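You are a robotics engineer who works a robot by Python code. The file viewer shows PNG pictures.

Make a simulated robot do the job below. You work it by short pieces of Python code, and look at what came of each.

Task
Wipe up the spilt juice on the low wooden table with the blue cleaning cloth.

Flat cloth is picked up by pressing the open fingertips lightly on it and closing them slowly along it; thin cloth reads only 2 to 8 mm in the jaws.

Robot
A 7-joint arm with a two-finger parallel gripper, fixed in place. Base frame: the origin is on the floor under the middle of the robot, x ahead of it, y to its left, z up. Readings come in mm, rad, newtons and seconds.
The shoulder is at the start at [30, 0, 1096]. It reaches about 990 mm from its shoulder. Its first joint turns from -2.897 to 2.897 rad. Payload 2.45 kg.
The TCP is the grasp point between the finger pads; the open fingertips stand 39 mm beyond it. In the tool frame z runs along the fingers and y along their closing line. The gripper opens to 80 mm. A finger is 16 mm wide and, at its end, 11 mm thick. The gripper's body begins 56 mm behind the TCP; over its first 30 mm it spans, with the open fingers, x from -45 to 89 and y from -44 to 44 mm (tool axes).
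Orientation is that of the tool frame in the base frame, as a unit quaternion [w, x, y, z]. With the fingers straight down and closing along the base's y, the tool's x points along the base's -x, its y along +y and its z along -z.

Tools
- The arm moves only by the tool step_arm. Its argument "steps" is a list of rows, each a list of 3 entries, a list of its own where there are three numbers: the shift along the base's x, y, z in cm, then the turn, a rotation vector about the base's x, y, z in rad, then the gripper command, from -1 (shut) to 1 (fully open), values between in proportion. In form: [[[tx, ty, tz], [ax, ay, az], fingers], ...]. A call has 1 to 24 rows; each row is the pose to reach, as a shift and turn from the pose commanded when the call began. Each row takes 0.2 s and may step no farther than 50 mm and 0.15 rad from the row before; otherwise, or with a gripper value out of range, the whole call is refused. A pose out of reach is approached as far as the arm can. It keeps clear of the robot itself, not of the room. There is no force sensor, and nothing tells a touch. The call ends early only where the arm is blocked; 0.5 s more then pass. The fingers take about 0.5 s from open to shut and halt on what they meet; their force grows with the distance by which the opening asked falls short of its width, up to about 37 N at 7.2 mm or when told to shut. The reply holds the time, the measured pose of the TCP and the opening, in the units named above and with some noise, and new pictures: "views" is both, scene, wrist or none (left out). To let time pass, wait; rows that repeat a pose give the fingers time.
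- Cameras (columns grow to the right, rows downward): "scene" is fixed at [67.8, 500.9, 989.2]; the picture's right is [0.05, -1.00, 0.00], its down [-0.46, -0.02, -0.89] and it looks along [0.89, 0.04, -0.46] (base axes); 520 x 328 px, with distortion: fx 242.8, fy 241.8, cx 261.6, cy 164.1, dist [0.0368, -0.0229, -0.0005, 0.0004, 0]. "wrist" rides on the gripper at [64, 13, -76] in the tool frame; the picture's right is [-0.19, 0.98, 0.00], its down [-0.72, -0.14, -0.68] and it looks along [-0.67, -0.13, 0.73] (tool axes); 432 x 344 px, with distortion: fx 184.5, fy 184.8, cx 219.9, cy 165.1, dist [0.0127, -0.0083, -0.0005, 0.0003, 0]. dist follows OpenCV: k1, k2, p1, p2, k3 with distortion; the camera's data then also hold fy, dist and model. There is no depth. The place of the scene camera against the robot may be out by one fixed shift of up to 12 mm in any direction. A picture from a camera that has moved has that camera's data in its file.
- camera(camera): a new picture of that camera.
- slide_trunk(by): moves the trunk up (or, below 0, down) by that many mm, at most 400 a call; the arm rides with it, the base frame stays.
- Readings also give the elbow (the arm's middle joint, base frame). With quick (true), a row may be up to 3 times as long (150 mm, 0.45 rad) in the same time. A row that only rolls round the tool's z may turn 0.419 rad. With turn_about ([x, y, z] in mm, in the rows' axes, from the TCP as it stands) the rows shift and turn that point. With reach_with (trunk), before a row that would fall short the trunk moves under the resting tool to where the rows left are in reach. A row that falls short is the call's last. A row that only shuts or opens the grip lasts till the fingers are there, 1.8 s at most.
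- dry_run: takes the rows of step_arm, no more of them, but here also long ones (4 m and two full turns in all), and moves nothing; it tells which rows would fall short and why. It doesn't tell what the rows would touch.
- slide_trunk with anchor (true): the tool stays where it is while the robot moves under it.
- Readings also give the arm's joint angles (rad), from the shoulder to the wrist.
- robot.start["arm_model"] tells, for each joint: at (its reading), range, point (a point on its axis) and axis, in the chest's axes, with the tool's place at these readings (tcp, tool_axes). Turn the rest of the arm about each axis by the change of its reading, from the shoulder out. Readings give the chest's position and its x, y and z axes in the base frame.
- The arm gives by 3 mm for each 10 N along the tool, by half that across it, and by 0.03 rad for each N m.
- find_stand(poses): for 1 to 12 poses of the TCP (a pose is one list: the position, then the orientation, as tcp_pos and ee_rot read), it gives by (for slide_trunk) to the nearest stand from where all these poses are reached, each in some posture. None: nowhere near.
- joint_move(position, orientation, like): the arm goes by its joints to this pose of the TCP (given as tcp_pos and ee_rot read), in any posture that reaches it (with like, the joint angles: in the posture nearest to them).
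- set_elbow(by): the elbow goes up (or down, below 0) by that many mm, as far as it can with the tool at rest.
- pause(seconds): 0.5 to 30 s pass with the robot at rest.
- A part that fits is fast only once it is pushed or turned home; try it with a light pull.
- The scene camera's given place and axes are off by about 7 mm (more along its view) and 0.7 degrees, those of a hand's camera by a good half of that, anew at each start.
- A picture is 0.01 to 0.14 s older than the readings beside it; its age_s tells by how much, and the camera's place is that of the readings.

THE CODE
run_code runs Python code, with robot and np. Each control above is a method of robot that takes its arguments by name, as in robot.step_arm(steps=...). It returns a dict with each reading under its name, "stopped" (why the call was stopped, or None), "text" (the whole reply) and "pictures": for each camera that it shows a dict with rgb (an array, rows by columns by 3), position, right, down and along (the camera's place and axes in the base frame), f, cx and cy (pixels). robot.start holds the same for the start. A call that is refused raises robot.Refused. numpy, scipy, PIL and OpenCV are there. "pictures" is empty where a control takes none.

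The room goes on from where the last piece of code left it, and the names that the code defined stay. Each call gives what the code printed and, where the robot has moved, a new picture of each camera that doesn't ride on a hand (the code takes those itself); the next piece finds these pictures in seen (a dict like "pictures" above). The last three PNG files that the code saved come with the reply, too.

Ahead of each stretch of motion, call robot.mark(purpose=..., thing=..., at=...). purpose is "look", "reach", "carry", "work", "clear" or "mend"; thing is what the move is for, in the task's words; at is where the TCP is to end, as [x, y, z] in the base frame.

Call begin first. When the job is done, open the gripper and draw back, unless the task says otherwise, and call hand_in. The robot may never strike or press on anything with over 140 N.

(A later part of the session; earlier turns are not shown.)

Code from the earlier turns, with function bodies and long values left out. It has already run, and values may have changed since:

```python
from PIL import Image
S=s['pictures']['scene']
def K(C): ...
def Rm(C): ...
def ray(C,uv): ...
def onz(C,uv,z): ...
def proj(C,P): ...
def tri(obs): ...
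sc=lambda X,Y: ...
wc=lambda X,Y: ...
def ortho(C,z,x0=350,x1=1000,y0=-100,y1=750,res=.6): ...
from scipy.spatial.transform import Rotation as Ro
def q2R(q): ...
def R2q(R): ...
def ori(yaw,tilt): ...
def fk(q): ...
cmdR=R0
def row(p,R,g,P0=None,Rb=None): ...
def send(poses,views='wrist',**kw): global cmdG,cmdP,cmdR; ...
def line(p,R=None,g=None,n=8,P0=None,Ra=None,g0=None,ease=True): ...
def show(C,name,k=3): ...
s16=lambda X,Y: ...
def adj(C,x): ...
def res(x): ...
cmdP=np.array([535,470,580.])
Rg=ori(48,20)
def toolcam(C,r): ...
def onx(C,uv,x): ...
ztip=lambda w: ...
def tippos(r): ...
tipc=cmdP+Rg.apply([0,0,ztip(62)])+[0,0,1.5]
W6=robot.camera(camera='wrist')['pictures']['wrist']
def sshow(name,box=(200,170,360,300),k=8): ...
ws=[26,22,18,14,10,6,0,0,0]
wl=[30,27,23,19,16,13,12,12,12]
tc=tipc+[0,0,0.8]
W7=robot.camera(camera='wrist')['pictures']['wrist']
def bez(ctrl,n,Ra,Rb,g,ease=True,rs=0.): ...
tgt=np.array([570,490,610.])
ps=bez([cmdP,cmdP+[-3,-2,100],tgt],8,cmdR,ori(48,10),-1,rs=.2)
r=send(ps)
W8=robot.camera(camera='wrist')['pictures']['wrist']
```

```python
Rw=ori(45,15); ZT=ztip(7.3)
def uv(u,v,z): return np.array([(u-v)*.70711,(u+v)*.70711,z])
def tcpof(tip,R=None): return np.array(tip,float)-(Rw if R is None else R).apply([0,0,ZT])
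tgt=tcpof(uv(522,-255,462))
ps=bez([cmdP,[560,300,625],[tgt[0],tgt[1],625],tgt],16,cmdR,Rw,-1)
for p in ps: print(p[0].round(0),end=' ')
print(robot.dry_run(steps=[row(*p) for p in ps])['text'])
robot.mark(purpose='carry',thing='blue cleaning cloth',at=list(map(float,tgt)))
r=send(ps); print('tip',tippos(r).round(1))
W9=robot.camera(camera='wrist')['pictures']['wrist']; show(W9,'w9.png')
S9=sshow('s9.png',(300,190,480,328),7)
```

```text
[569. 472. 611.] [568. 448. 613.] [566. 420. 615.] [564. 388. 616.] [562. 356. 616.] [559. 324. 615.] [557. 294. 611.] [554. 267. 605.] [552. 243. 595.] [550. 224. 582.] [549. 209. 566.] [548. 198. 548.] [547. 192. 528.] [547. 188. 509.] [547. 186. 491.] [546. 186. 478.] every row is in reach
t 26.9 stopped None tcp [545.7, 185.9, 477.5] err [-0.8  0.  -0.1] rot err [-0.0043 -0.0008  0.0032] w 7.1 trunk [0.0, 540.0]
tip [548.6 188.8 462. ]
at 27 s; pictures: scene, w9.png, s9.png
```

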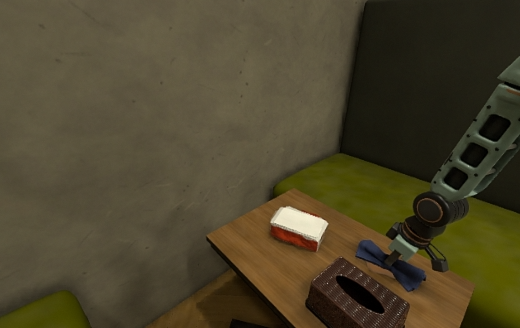

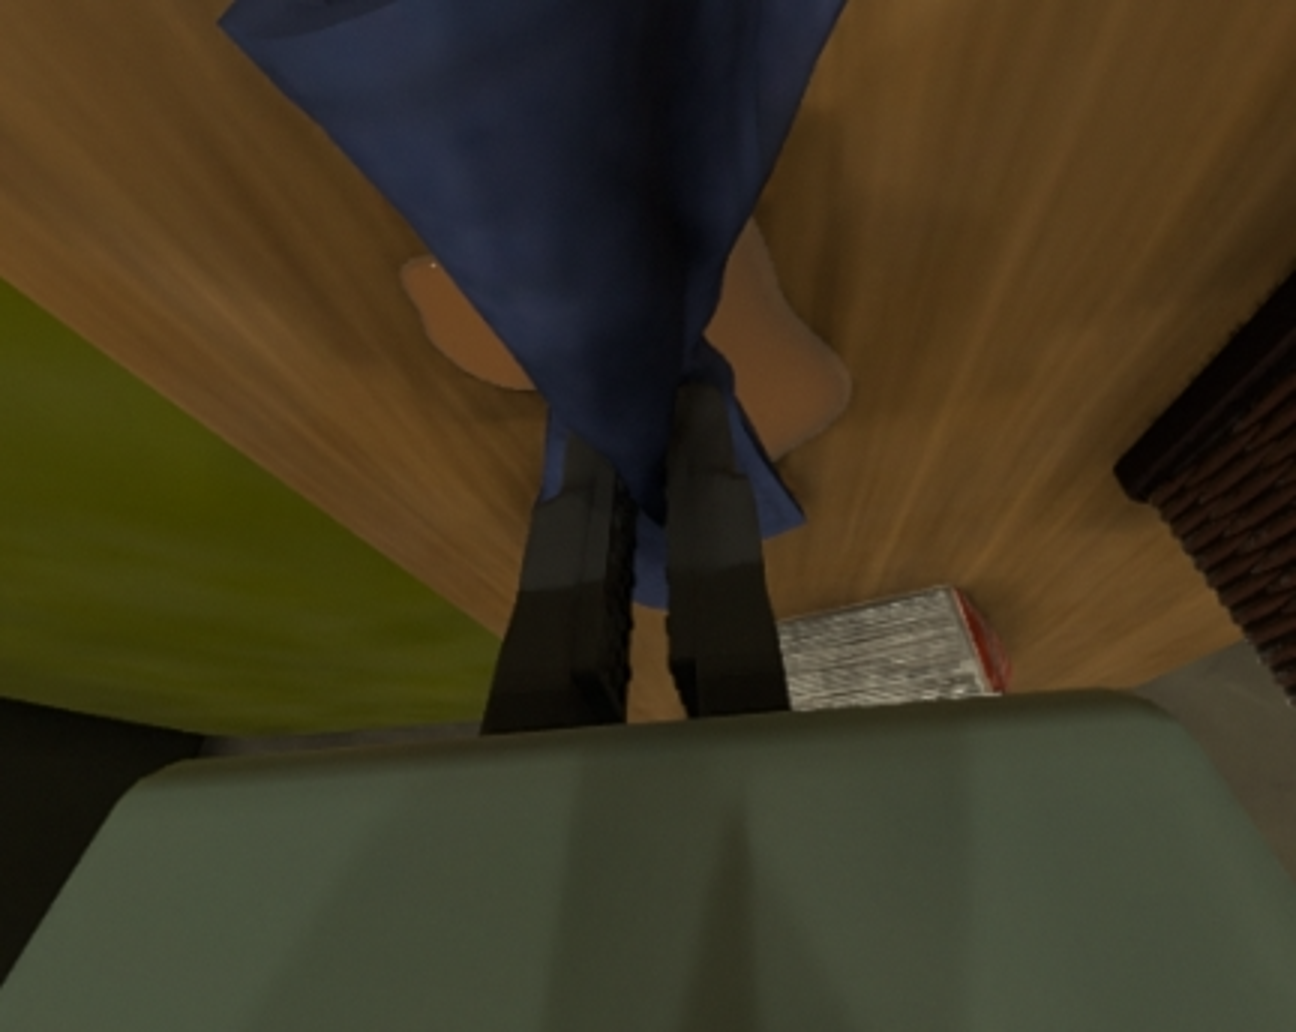

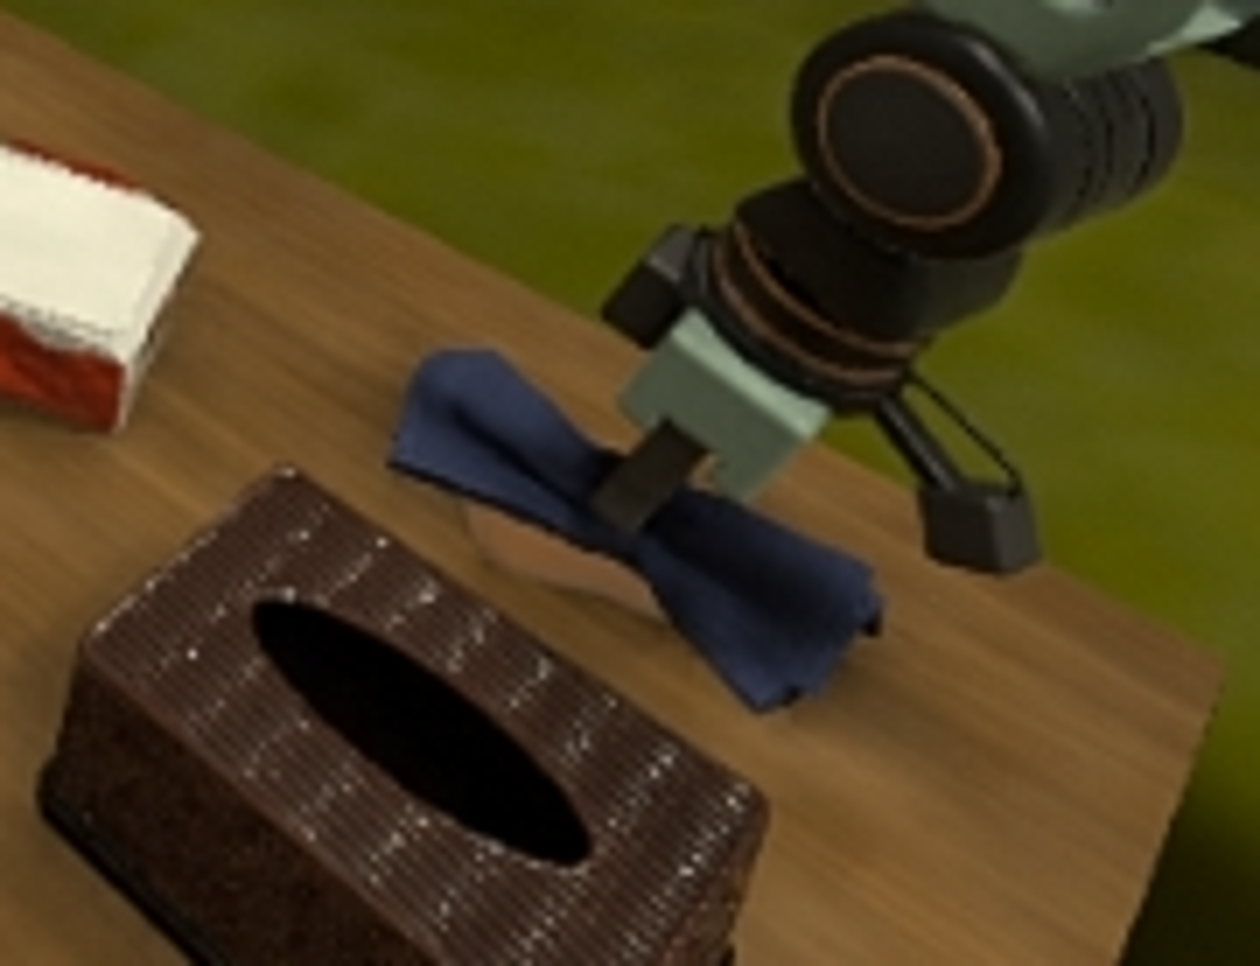

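```python
tgt=tcpof(uv(522,-255,448.5))
robot.mark(purpose='work',thing='spilt juice',at=list(map(float,tgt)))
r=send(line(tgt,n=4)); print('tip',tippos(r).round(1))
W10=robot.camera(camera='wrist')['pictures']['wrist']; show(W10,'w10.png')
S10=sshow('s10.png',(300,190,480,328),7)
```

```text
t 27.8 stopped None tcp [547.1, 187.4, 470.5] err [0.6 1.5 6.4] rot err [-0.0038 -0.0027  0.005 ] w 7.1 trunk [0.0, 540.0]
tip [550.1 190.3 455. ]
at 28 s; pictures: scene, w10.png, s10.png
```

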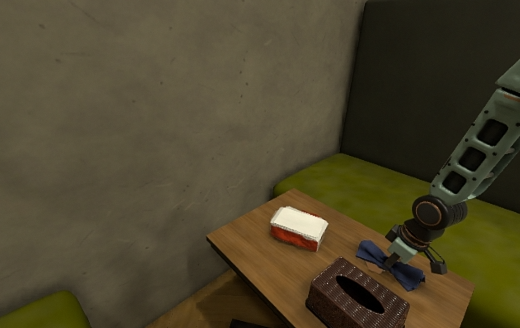

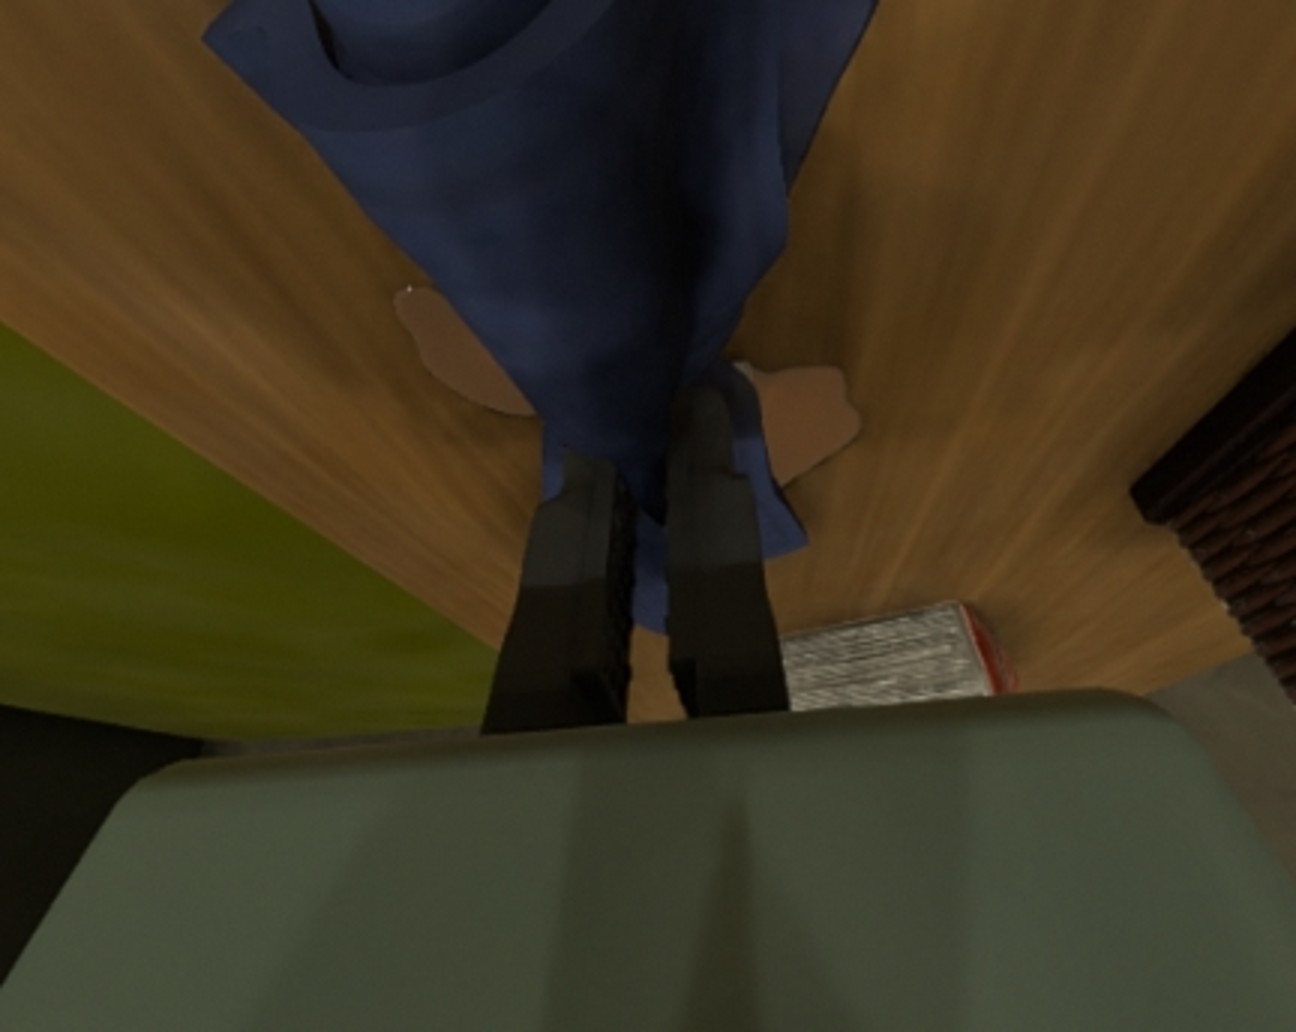

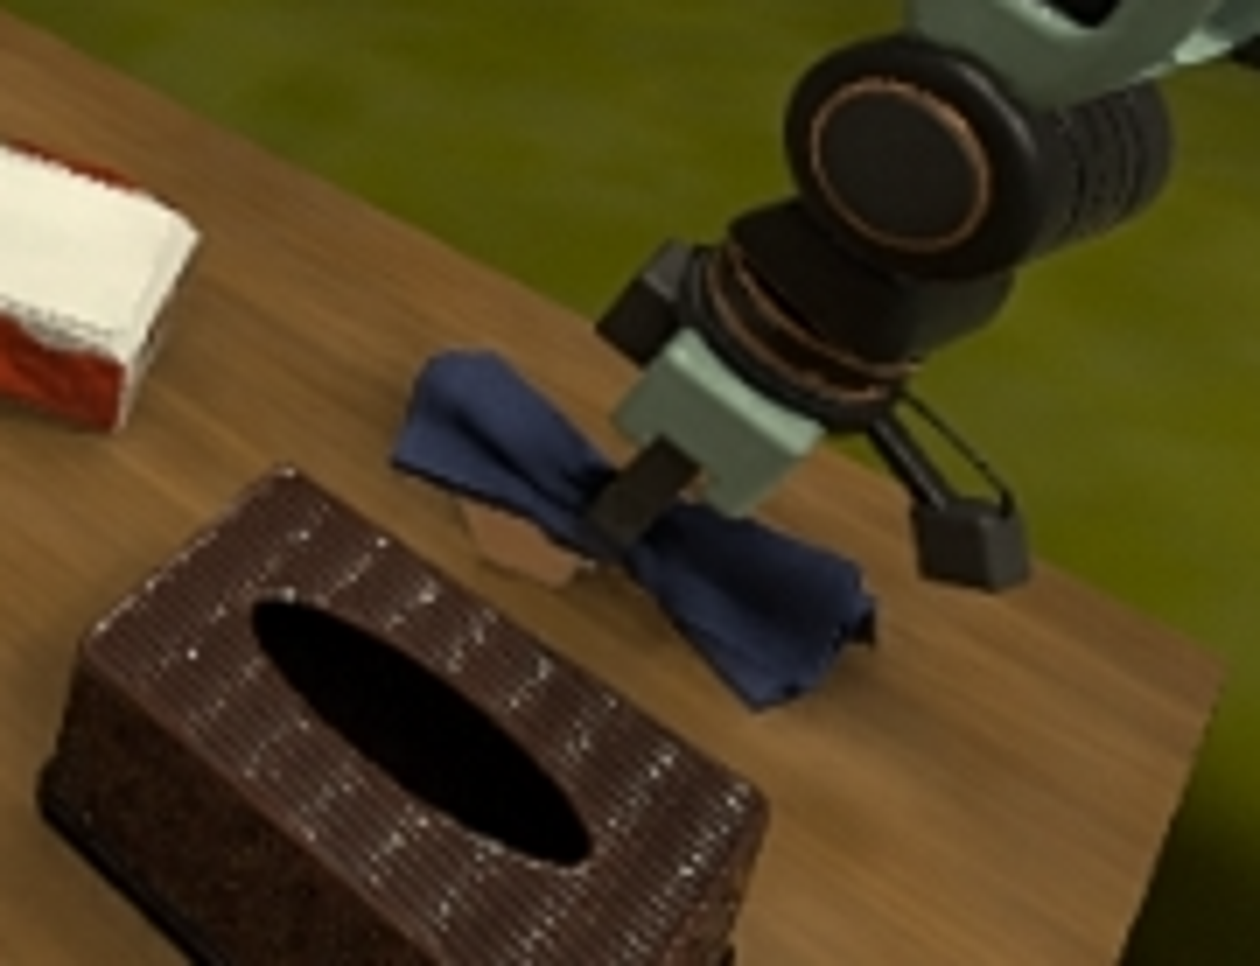

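```python
zw=452.5
ps=[]
for i in range(1,25):
    th=np.radians(20+i*16.7); k=min(1,i/4)
    u=522+k*(6+42*np.cos(th)); v=-255+k*32*np.sin(th)
    ps.append((tcpof(uv(u,v,zw)),Rw,-1))
print(u,v,robot.dry_run(steps=[row(*p) for p in ps])['text'])
robot.mark(purpose='work',thing='spilt juice',at=list(map(float,ps[-1][0])))
r=send(ps); print('tip',tippos(r).round(1))
W11=robot.camera(camera='wrist')['pictures']['wrist']; show(W11,'w11.png')
S11=sshow('s11.png',(300,190,480,328),7)
```

```text
548.4901056838268 -227.0664935273661 every row is in reach
t 33.1 stopped None tcp [546.3, 222.8, 470.9] err [ 0.8 -1.5  2.8] rot err [ 0.0019 -0.0047  0.0016] w 7.1 trunk [0.0, 540.0]
tip [549.3 225.8 455.4]
at 33 s; pictures: scene, w11.png, s11.png
```

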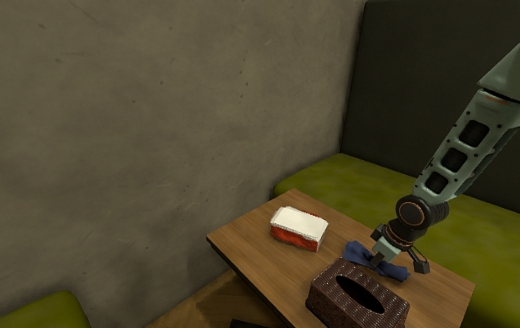

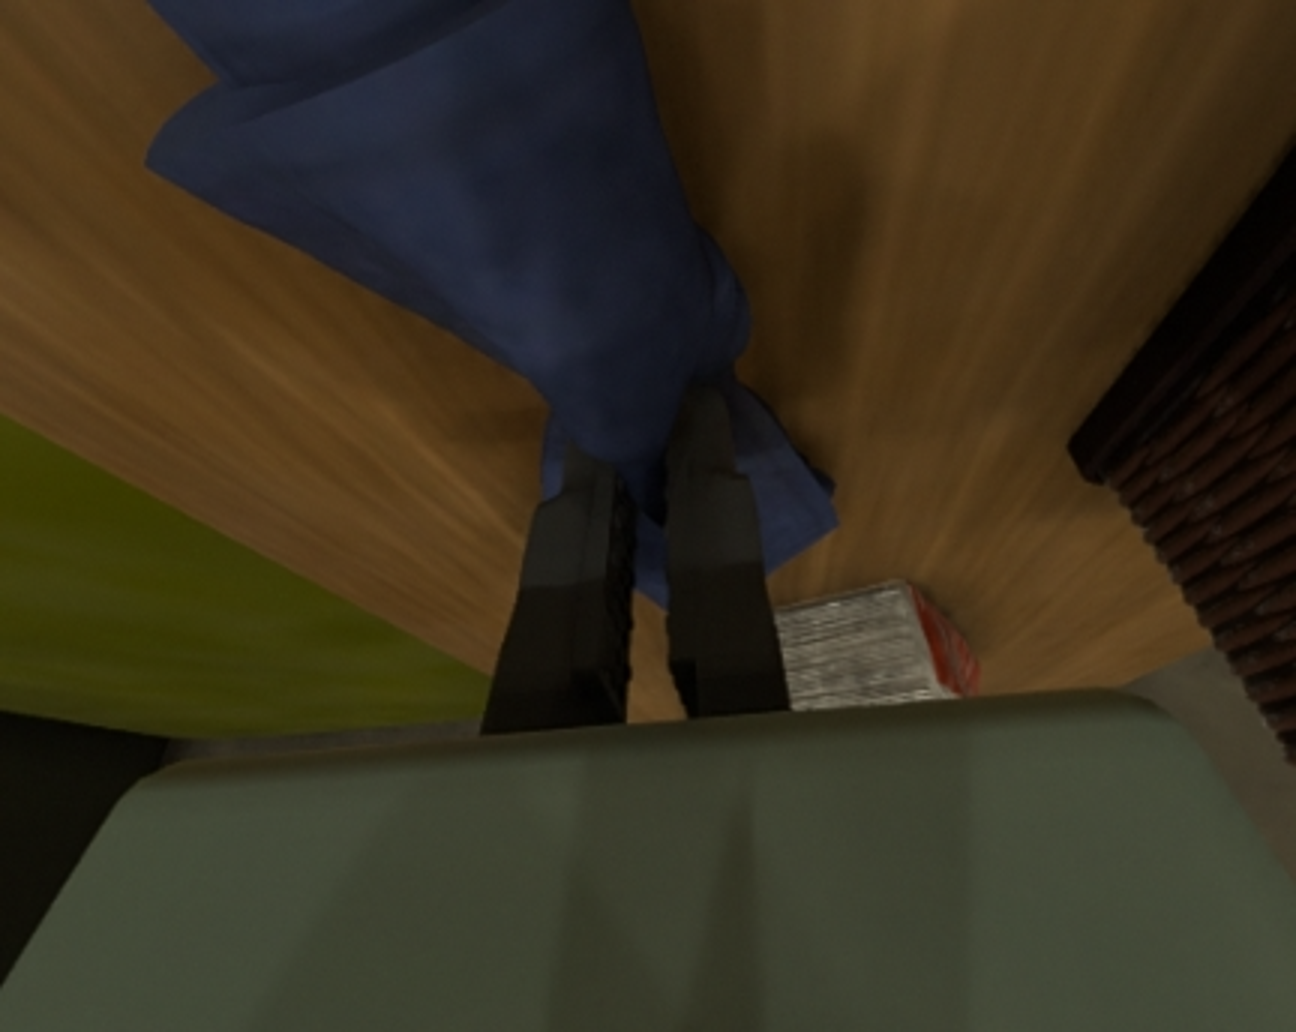

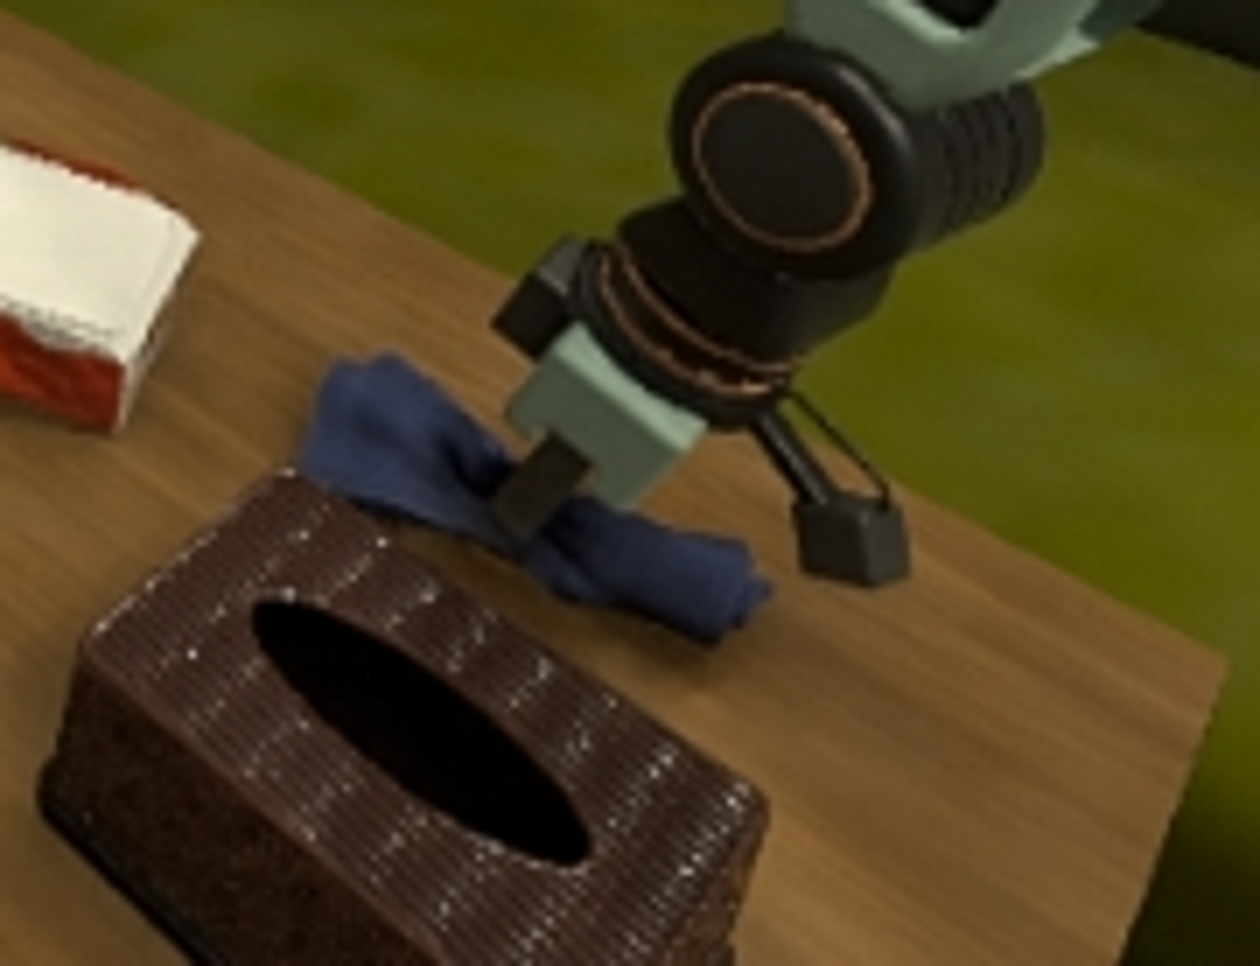

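```python
ctrl=[tcpof(uv(*a,zw)) for a in [(548.5,-227),(590,-228),(600,-272),(540,-262),(465,-266)]]
ps=bez(ctrl,16,Rw,Rw,-1,ease=False)
print([(round((p[0][0]+p[0][1])*.7071+4),round((p[0][1]-p[0][0])*.7071)) for p in ps])
robot.mark(purpose='work',thing='spilt juice',at=list(map(float,ps[-1][0])))
r=send(ps); print('tip',tippos(r).round(1))
W12=robot.camera(camera='wrist')['pictures']['wrist']; show(W12,'w12.png')
S12=sshow('s12.png',(300,190,480,328),7)
```

```text
[(558, -228), (566, -231), (572, -234), (576, -239), (578, -243), (578, -248), (575, -252), (571, -255), (564, -258), (555, -261), (544, -262), (531, -264), (517, -264), (501, -265), (483, -265), (465, -266)]
t 36.7 stopped None tcp [513.0, 139.4, 470.2] err [-1.   1.6  2.1] rot err [ 0.0045 -0.0057  0.0017] w 7.1 trunk [0.0, 540.0]
tip [516.  142.4 454.7]
at 37 s; pictures: scene, w12.png, s12.png
```

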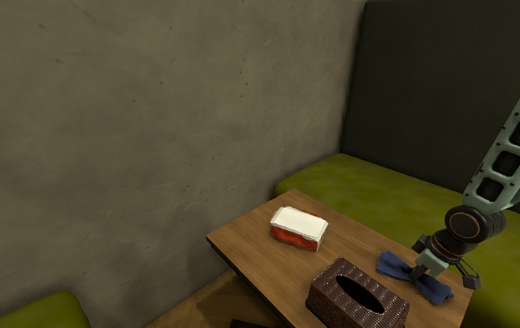

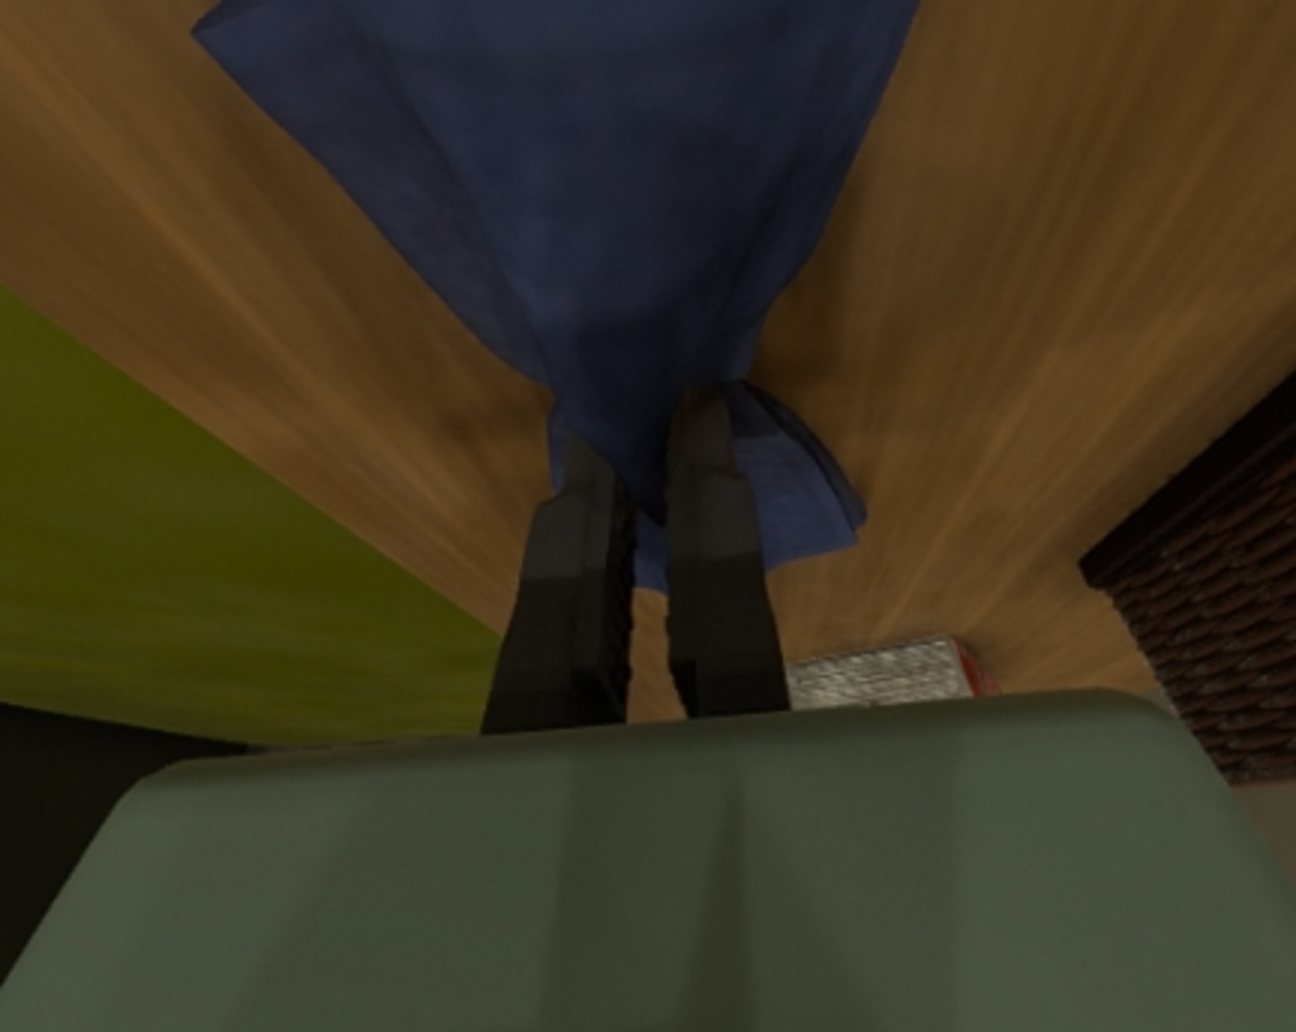

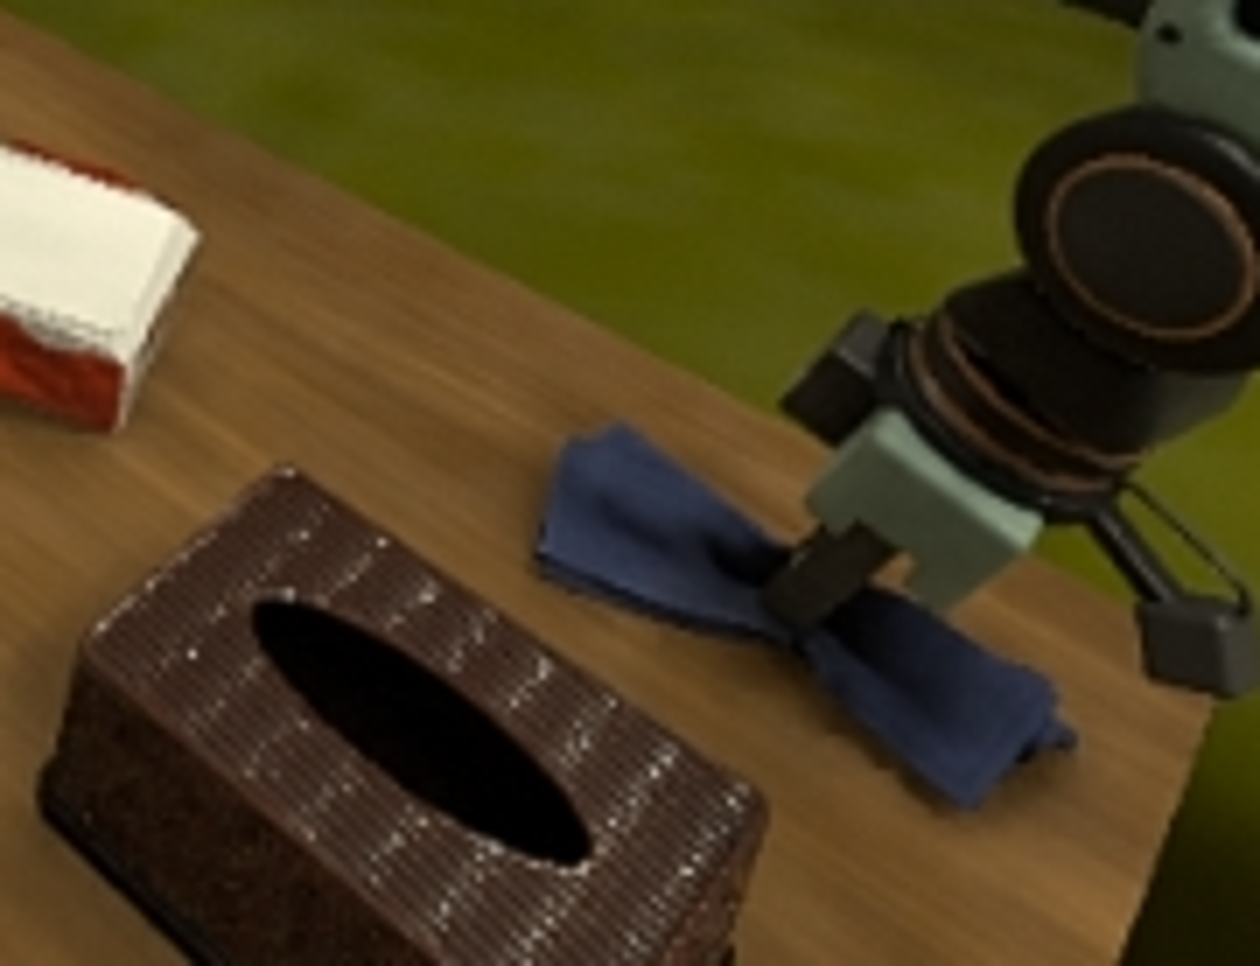

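```python
tgt=np.array([555,270,605.])
ps=bez([cmdP,cmdP+[0,0,90],[535,190,600],tgt],10,cmdR,ori(46,15),-1)
print(robot.dry_run(steps=[row(*p) for p in ps])['text'])
robot.mark(purpose='carry',thing='blue cleaning cloth',at=list(map(float,tgt)))
r=send(ps); print('tip',tippos(r).round(1))
W13=robot.camera(camera='wrist')['pictures']['wrist']; show(W13,'w13.png')
st=np.mean([robot.camera(camera='scene')['pictures']['scene']['rgb'].astype(float) for i in range(6)],0).astype('u1')
Image.fromarray(st).crop((300,190,480,328)).resize((1260,966),Image.BICUBIC).save('s13.png')
d=np.clip(128+3*(st.astype(float)-S['rgb']),0,255).astype('u1')
Image.fromarray(d).crop((300,190,480,328)).resize((1260,966),Image.BICUBIC).save('d13.png')
```

```text
every row is in reach
t 39.2 stopped None tcp [555.1, 269.2, 605.7] err [ 0.1 -0.8  0.7] rot err [-0.0002  0.0001  0.0016] w 7.1 trunk [0.0, 540.0]
tip [558.  272.2 590.2]
at 40 s; pictures: scene, w13.png, s13.png, d13.png
```

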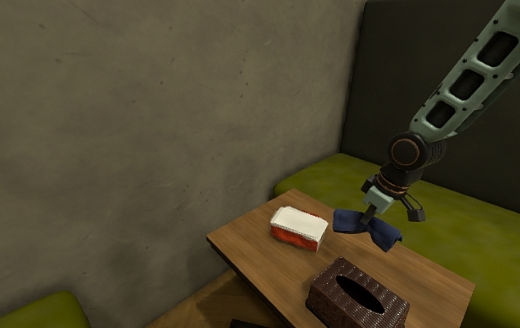

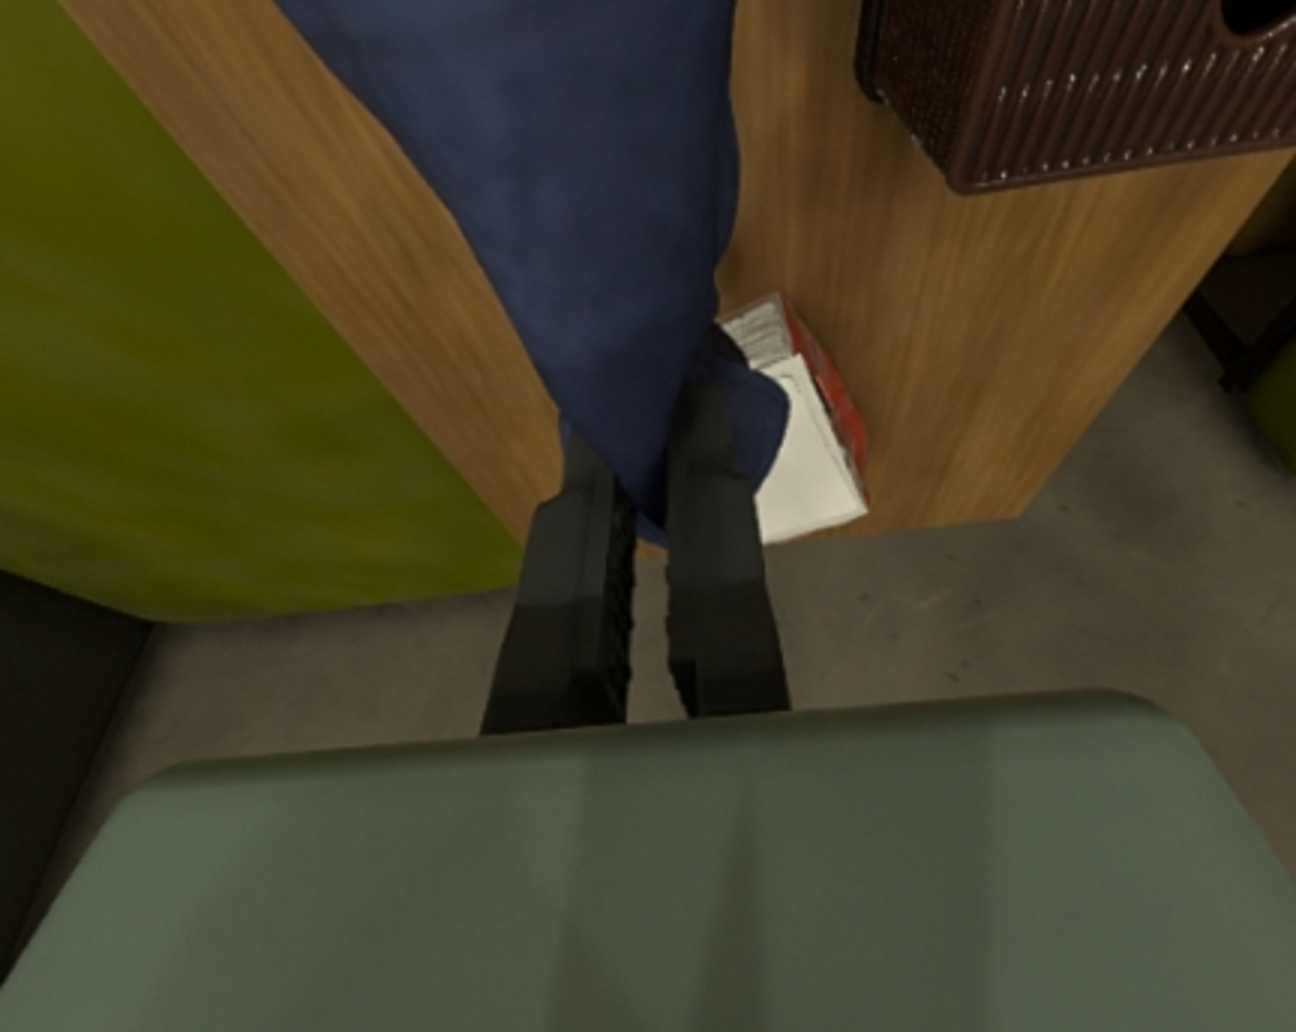

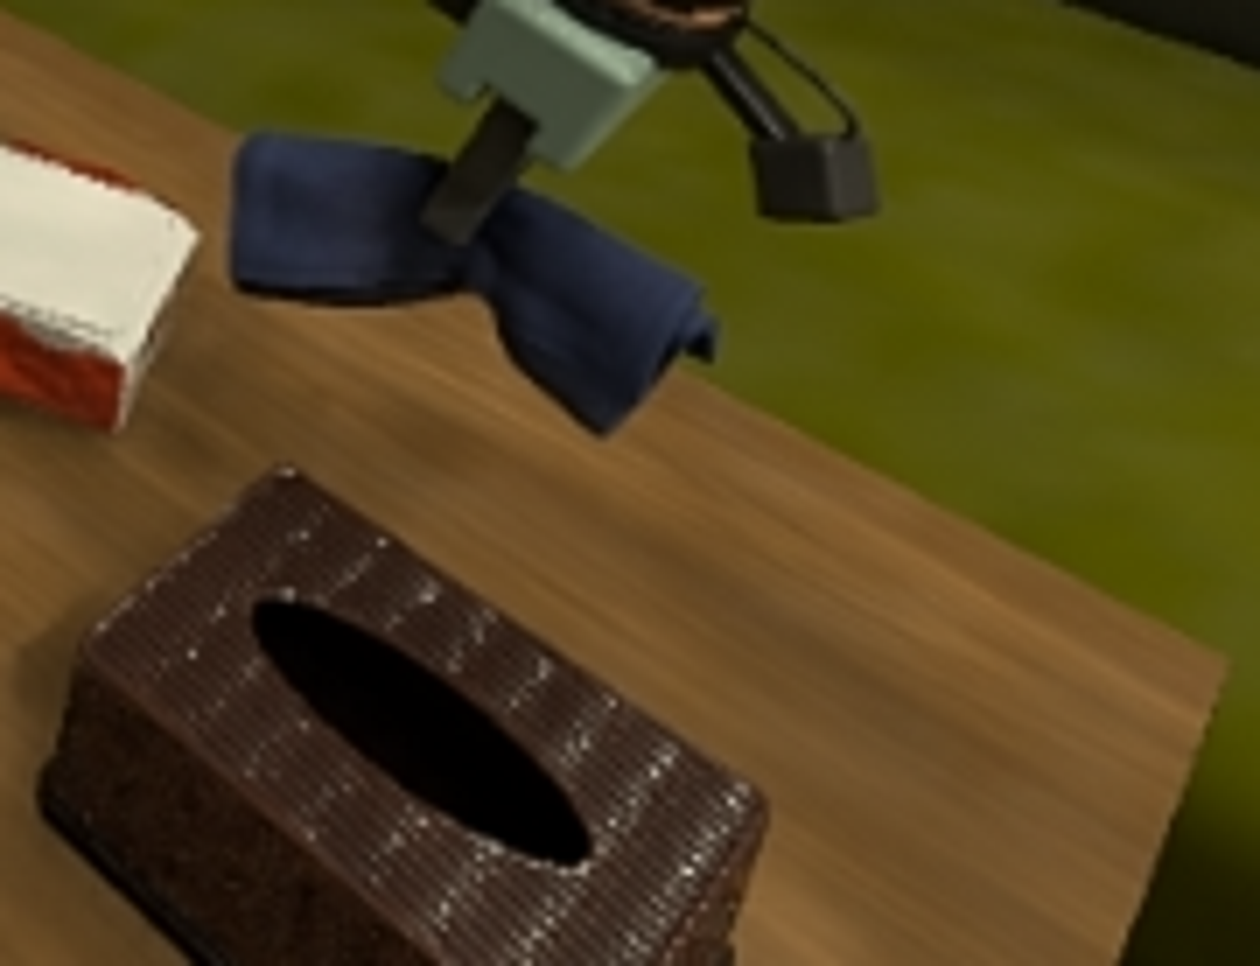

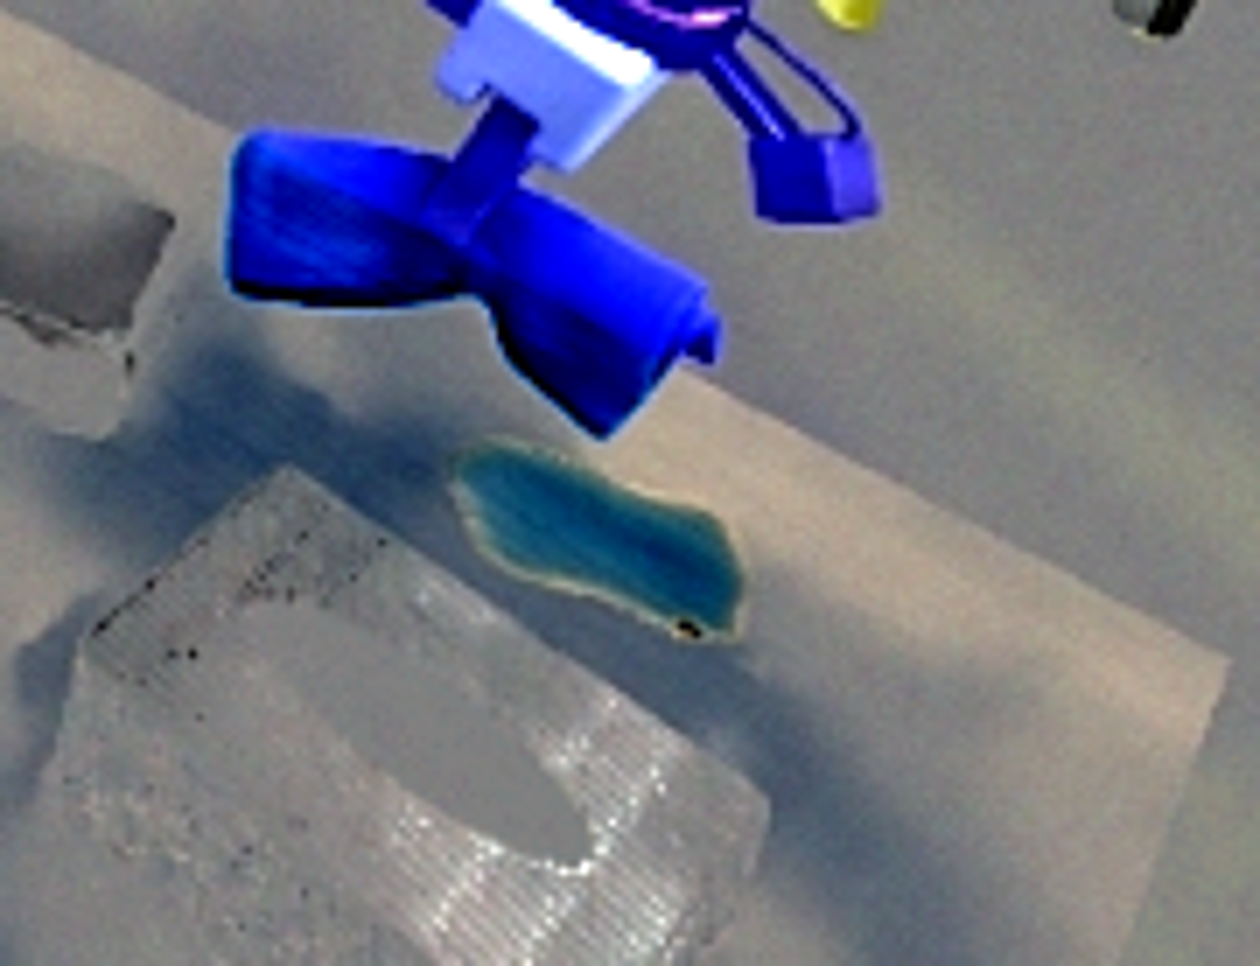

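```python
tgt=tcpof([597,540,457],Rg)
ps=bez([cmdP,[575,480,615],[tgt[0]-4,tgt[1]+3,620],tgt],15,cmdR,Rg,-1)
for p in ps: print(p[0].round(0),end=' ')
print(robot.dry_run(steps=[row(*p) for p in ps])['text'])
robot.mark(purpose='carry',thing='blue cleaning cloth',at=list(map(float,tgt)))
r=send(ps); print('tip',tippos(r).round(1))
W14=robot.camera(camera='wrist')['pictures']['wrist']; show(W14,'w14.png')
S14=sshow('s14.png',(200,170,480,328),5)
```

```text
[557. 291. 606.] [560. 319. 607.] [563. 351. 609.] [567. 384. 609.] [571. 416. 609.] [575. 446. 607.] [578. 472. 601.] [582. 493. 593.] [585. 509. 581.] [587. 521. 566.] [589. 529. 547.] [591. 533. 526.] [592. 535. 506.] [593. 536. 487.] [593. 536. 472.] every row is in reach
t 43.9 stopped None tcp [592.5, 536.1, 474.0] err [-0.8  0.2  1.9] rot err [-0.0006 -0.0052 -0.0039] w 7.1 trunk [0.0, 540.0]
tip [596.3 540.2 458.9]
at 44 s; pictures: scene, w14.png, s14.png
```

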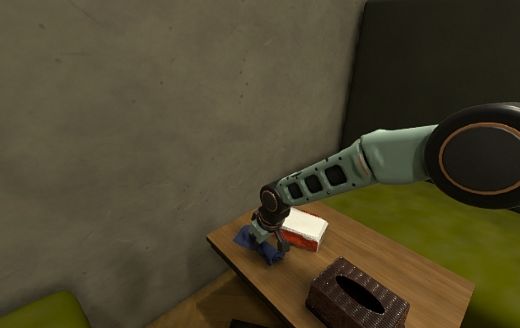

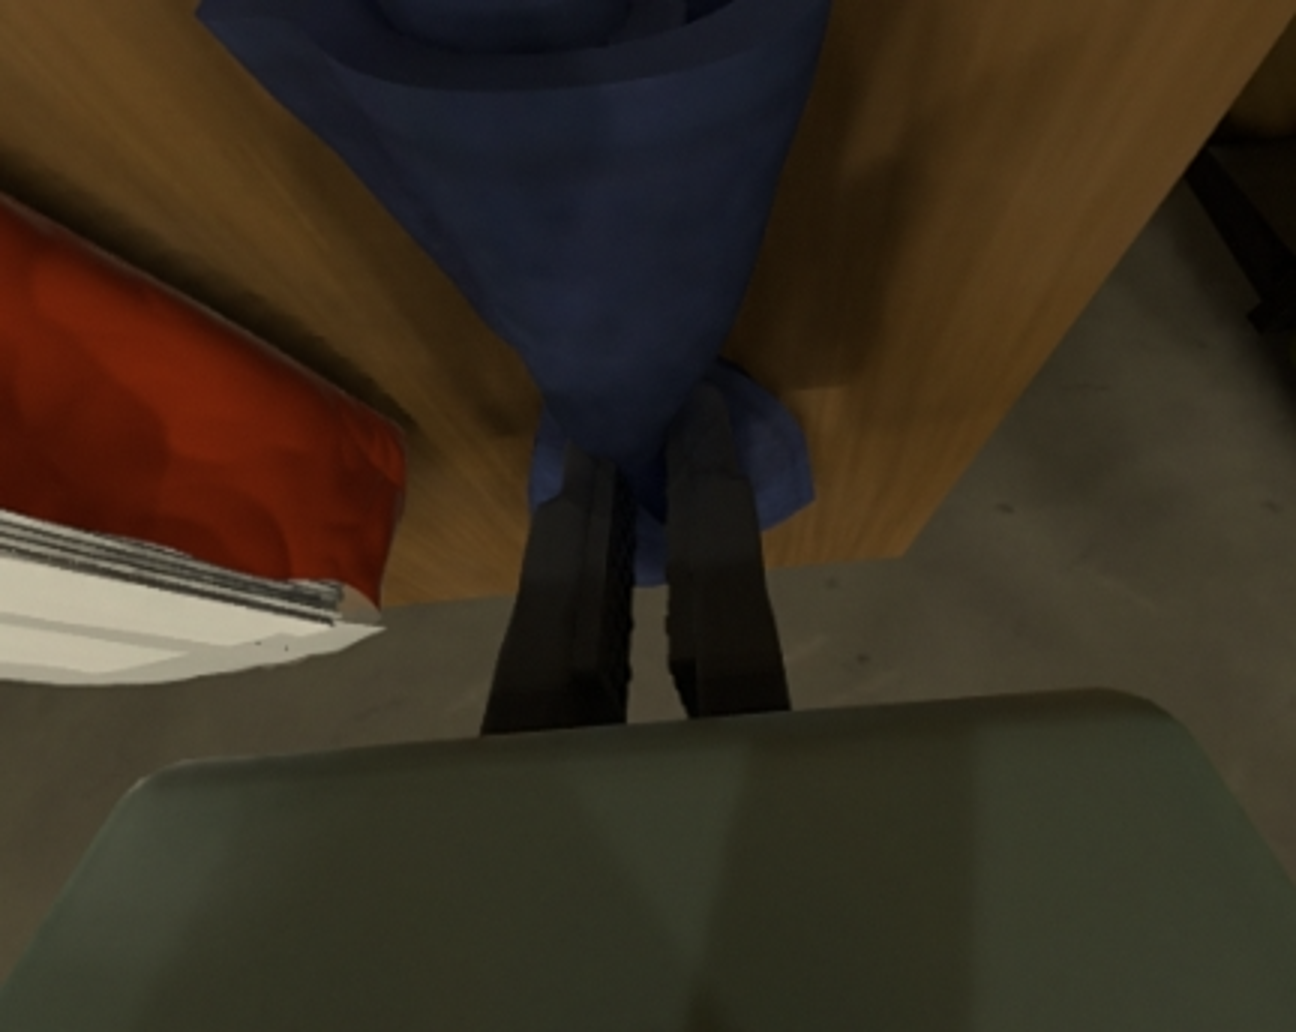

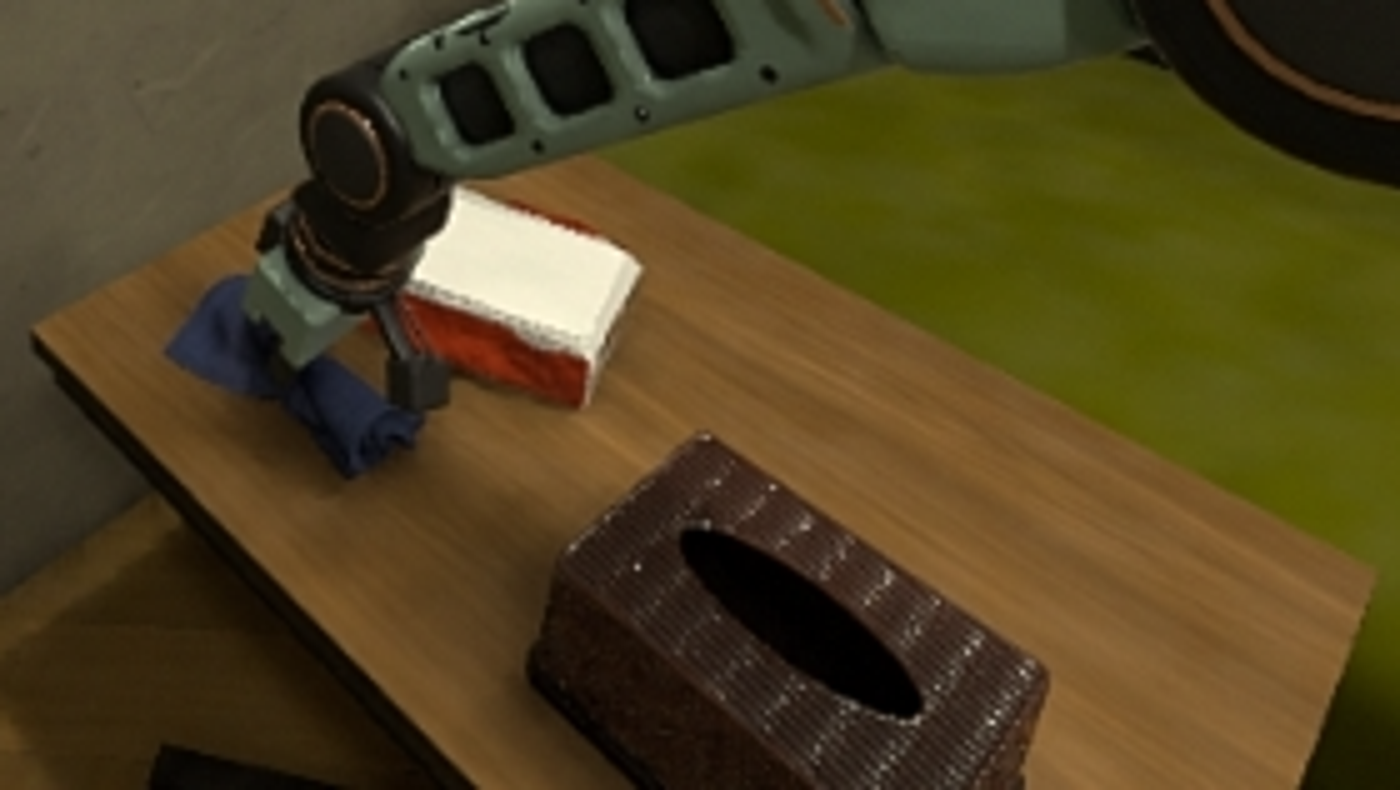

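```python
t0=np.array([597,540,457.])
ps=[]
for w_,a in [(14,8),(24,14),(35,25),(46,37),(56,49),(62,60)]:
    ps.append((t0-Rg.apply([0,0,ztip(a)]),Rg,w_/40-1))
p0=ps[-1][0]; end=p0-Rg.apply([0,0,125])+[0,0,20]
tail=line(end,Rg,1,n=7,P0=p0,Ra=Rg,g0=ps[-1][2])
gs=[62,62,70,80,80,80,80]
ps+=[(p,R,g/40-1) for (p,R,_),g in zip(tail,gs)]
print(robot.dry_run(steps=[row(*p) for p in ps])['text'])
robot.mark(purpose='clear',thing='blue cleaning cloth',at=list(map(float,end)))
r=send(ps)
W15=robot.camera(camera='wrist')['pictures']['wrist']; show(W15,'w15.png')
S15=sshow('s15.png',(190,170,490,328),5)
```

```text
every row is in reach
t 52.0 stopped None tcp [560.5, 497.3, 626.9] err [-0.4 -2.6  1.7] rot err [ 0.004  -0.001  -0.0028] w 79.6 trunk [0.0, 540.0]
at 52 s; pictures: scene, w15.png, s15.png
```

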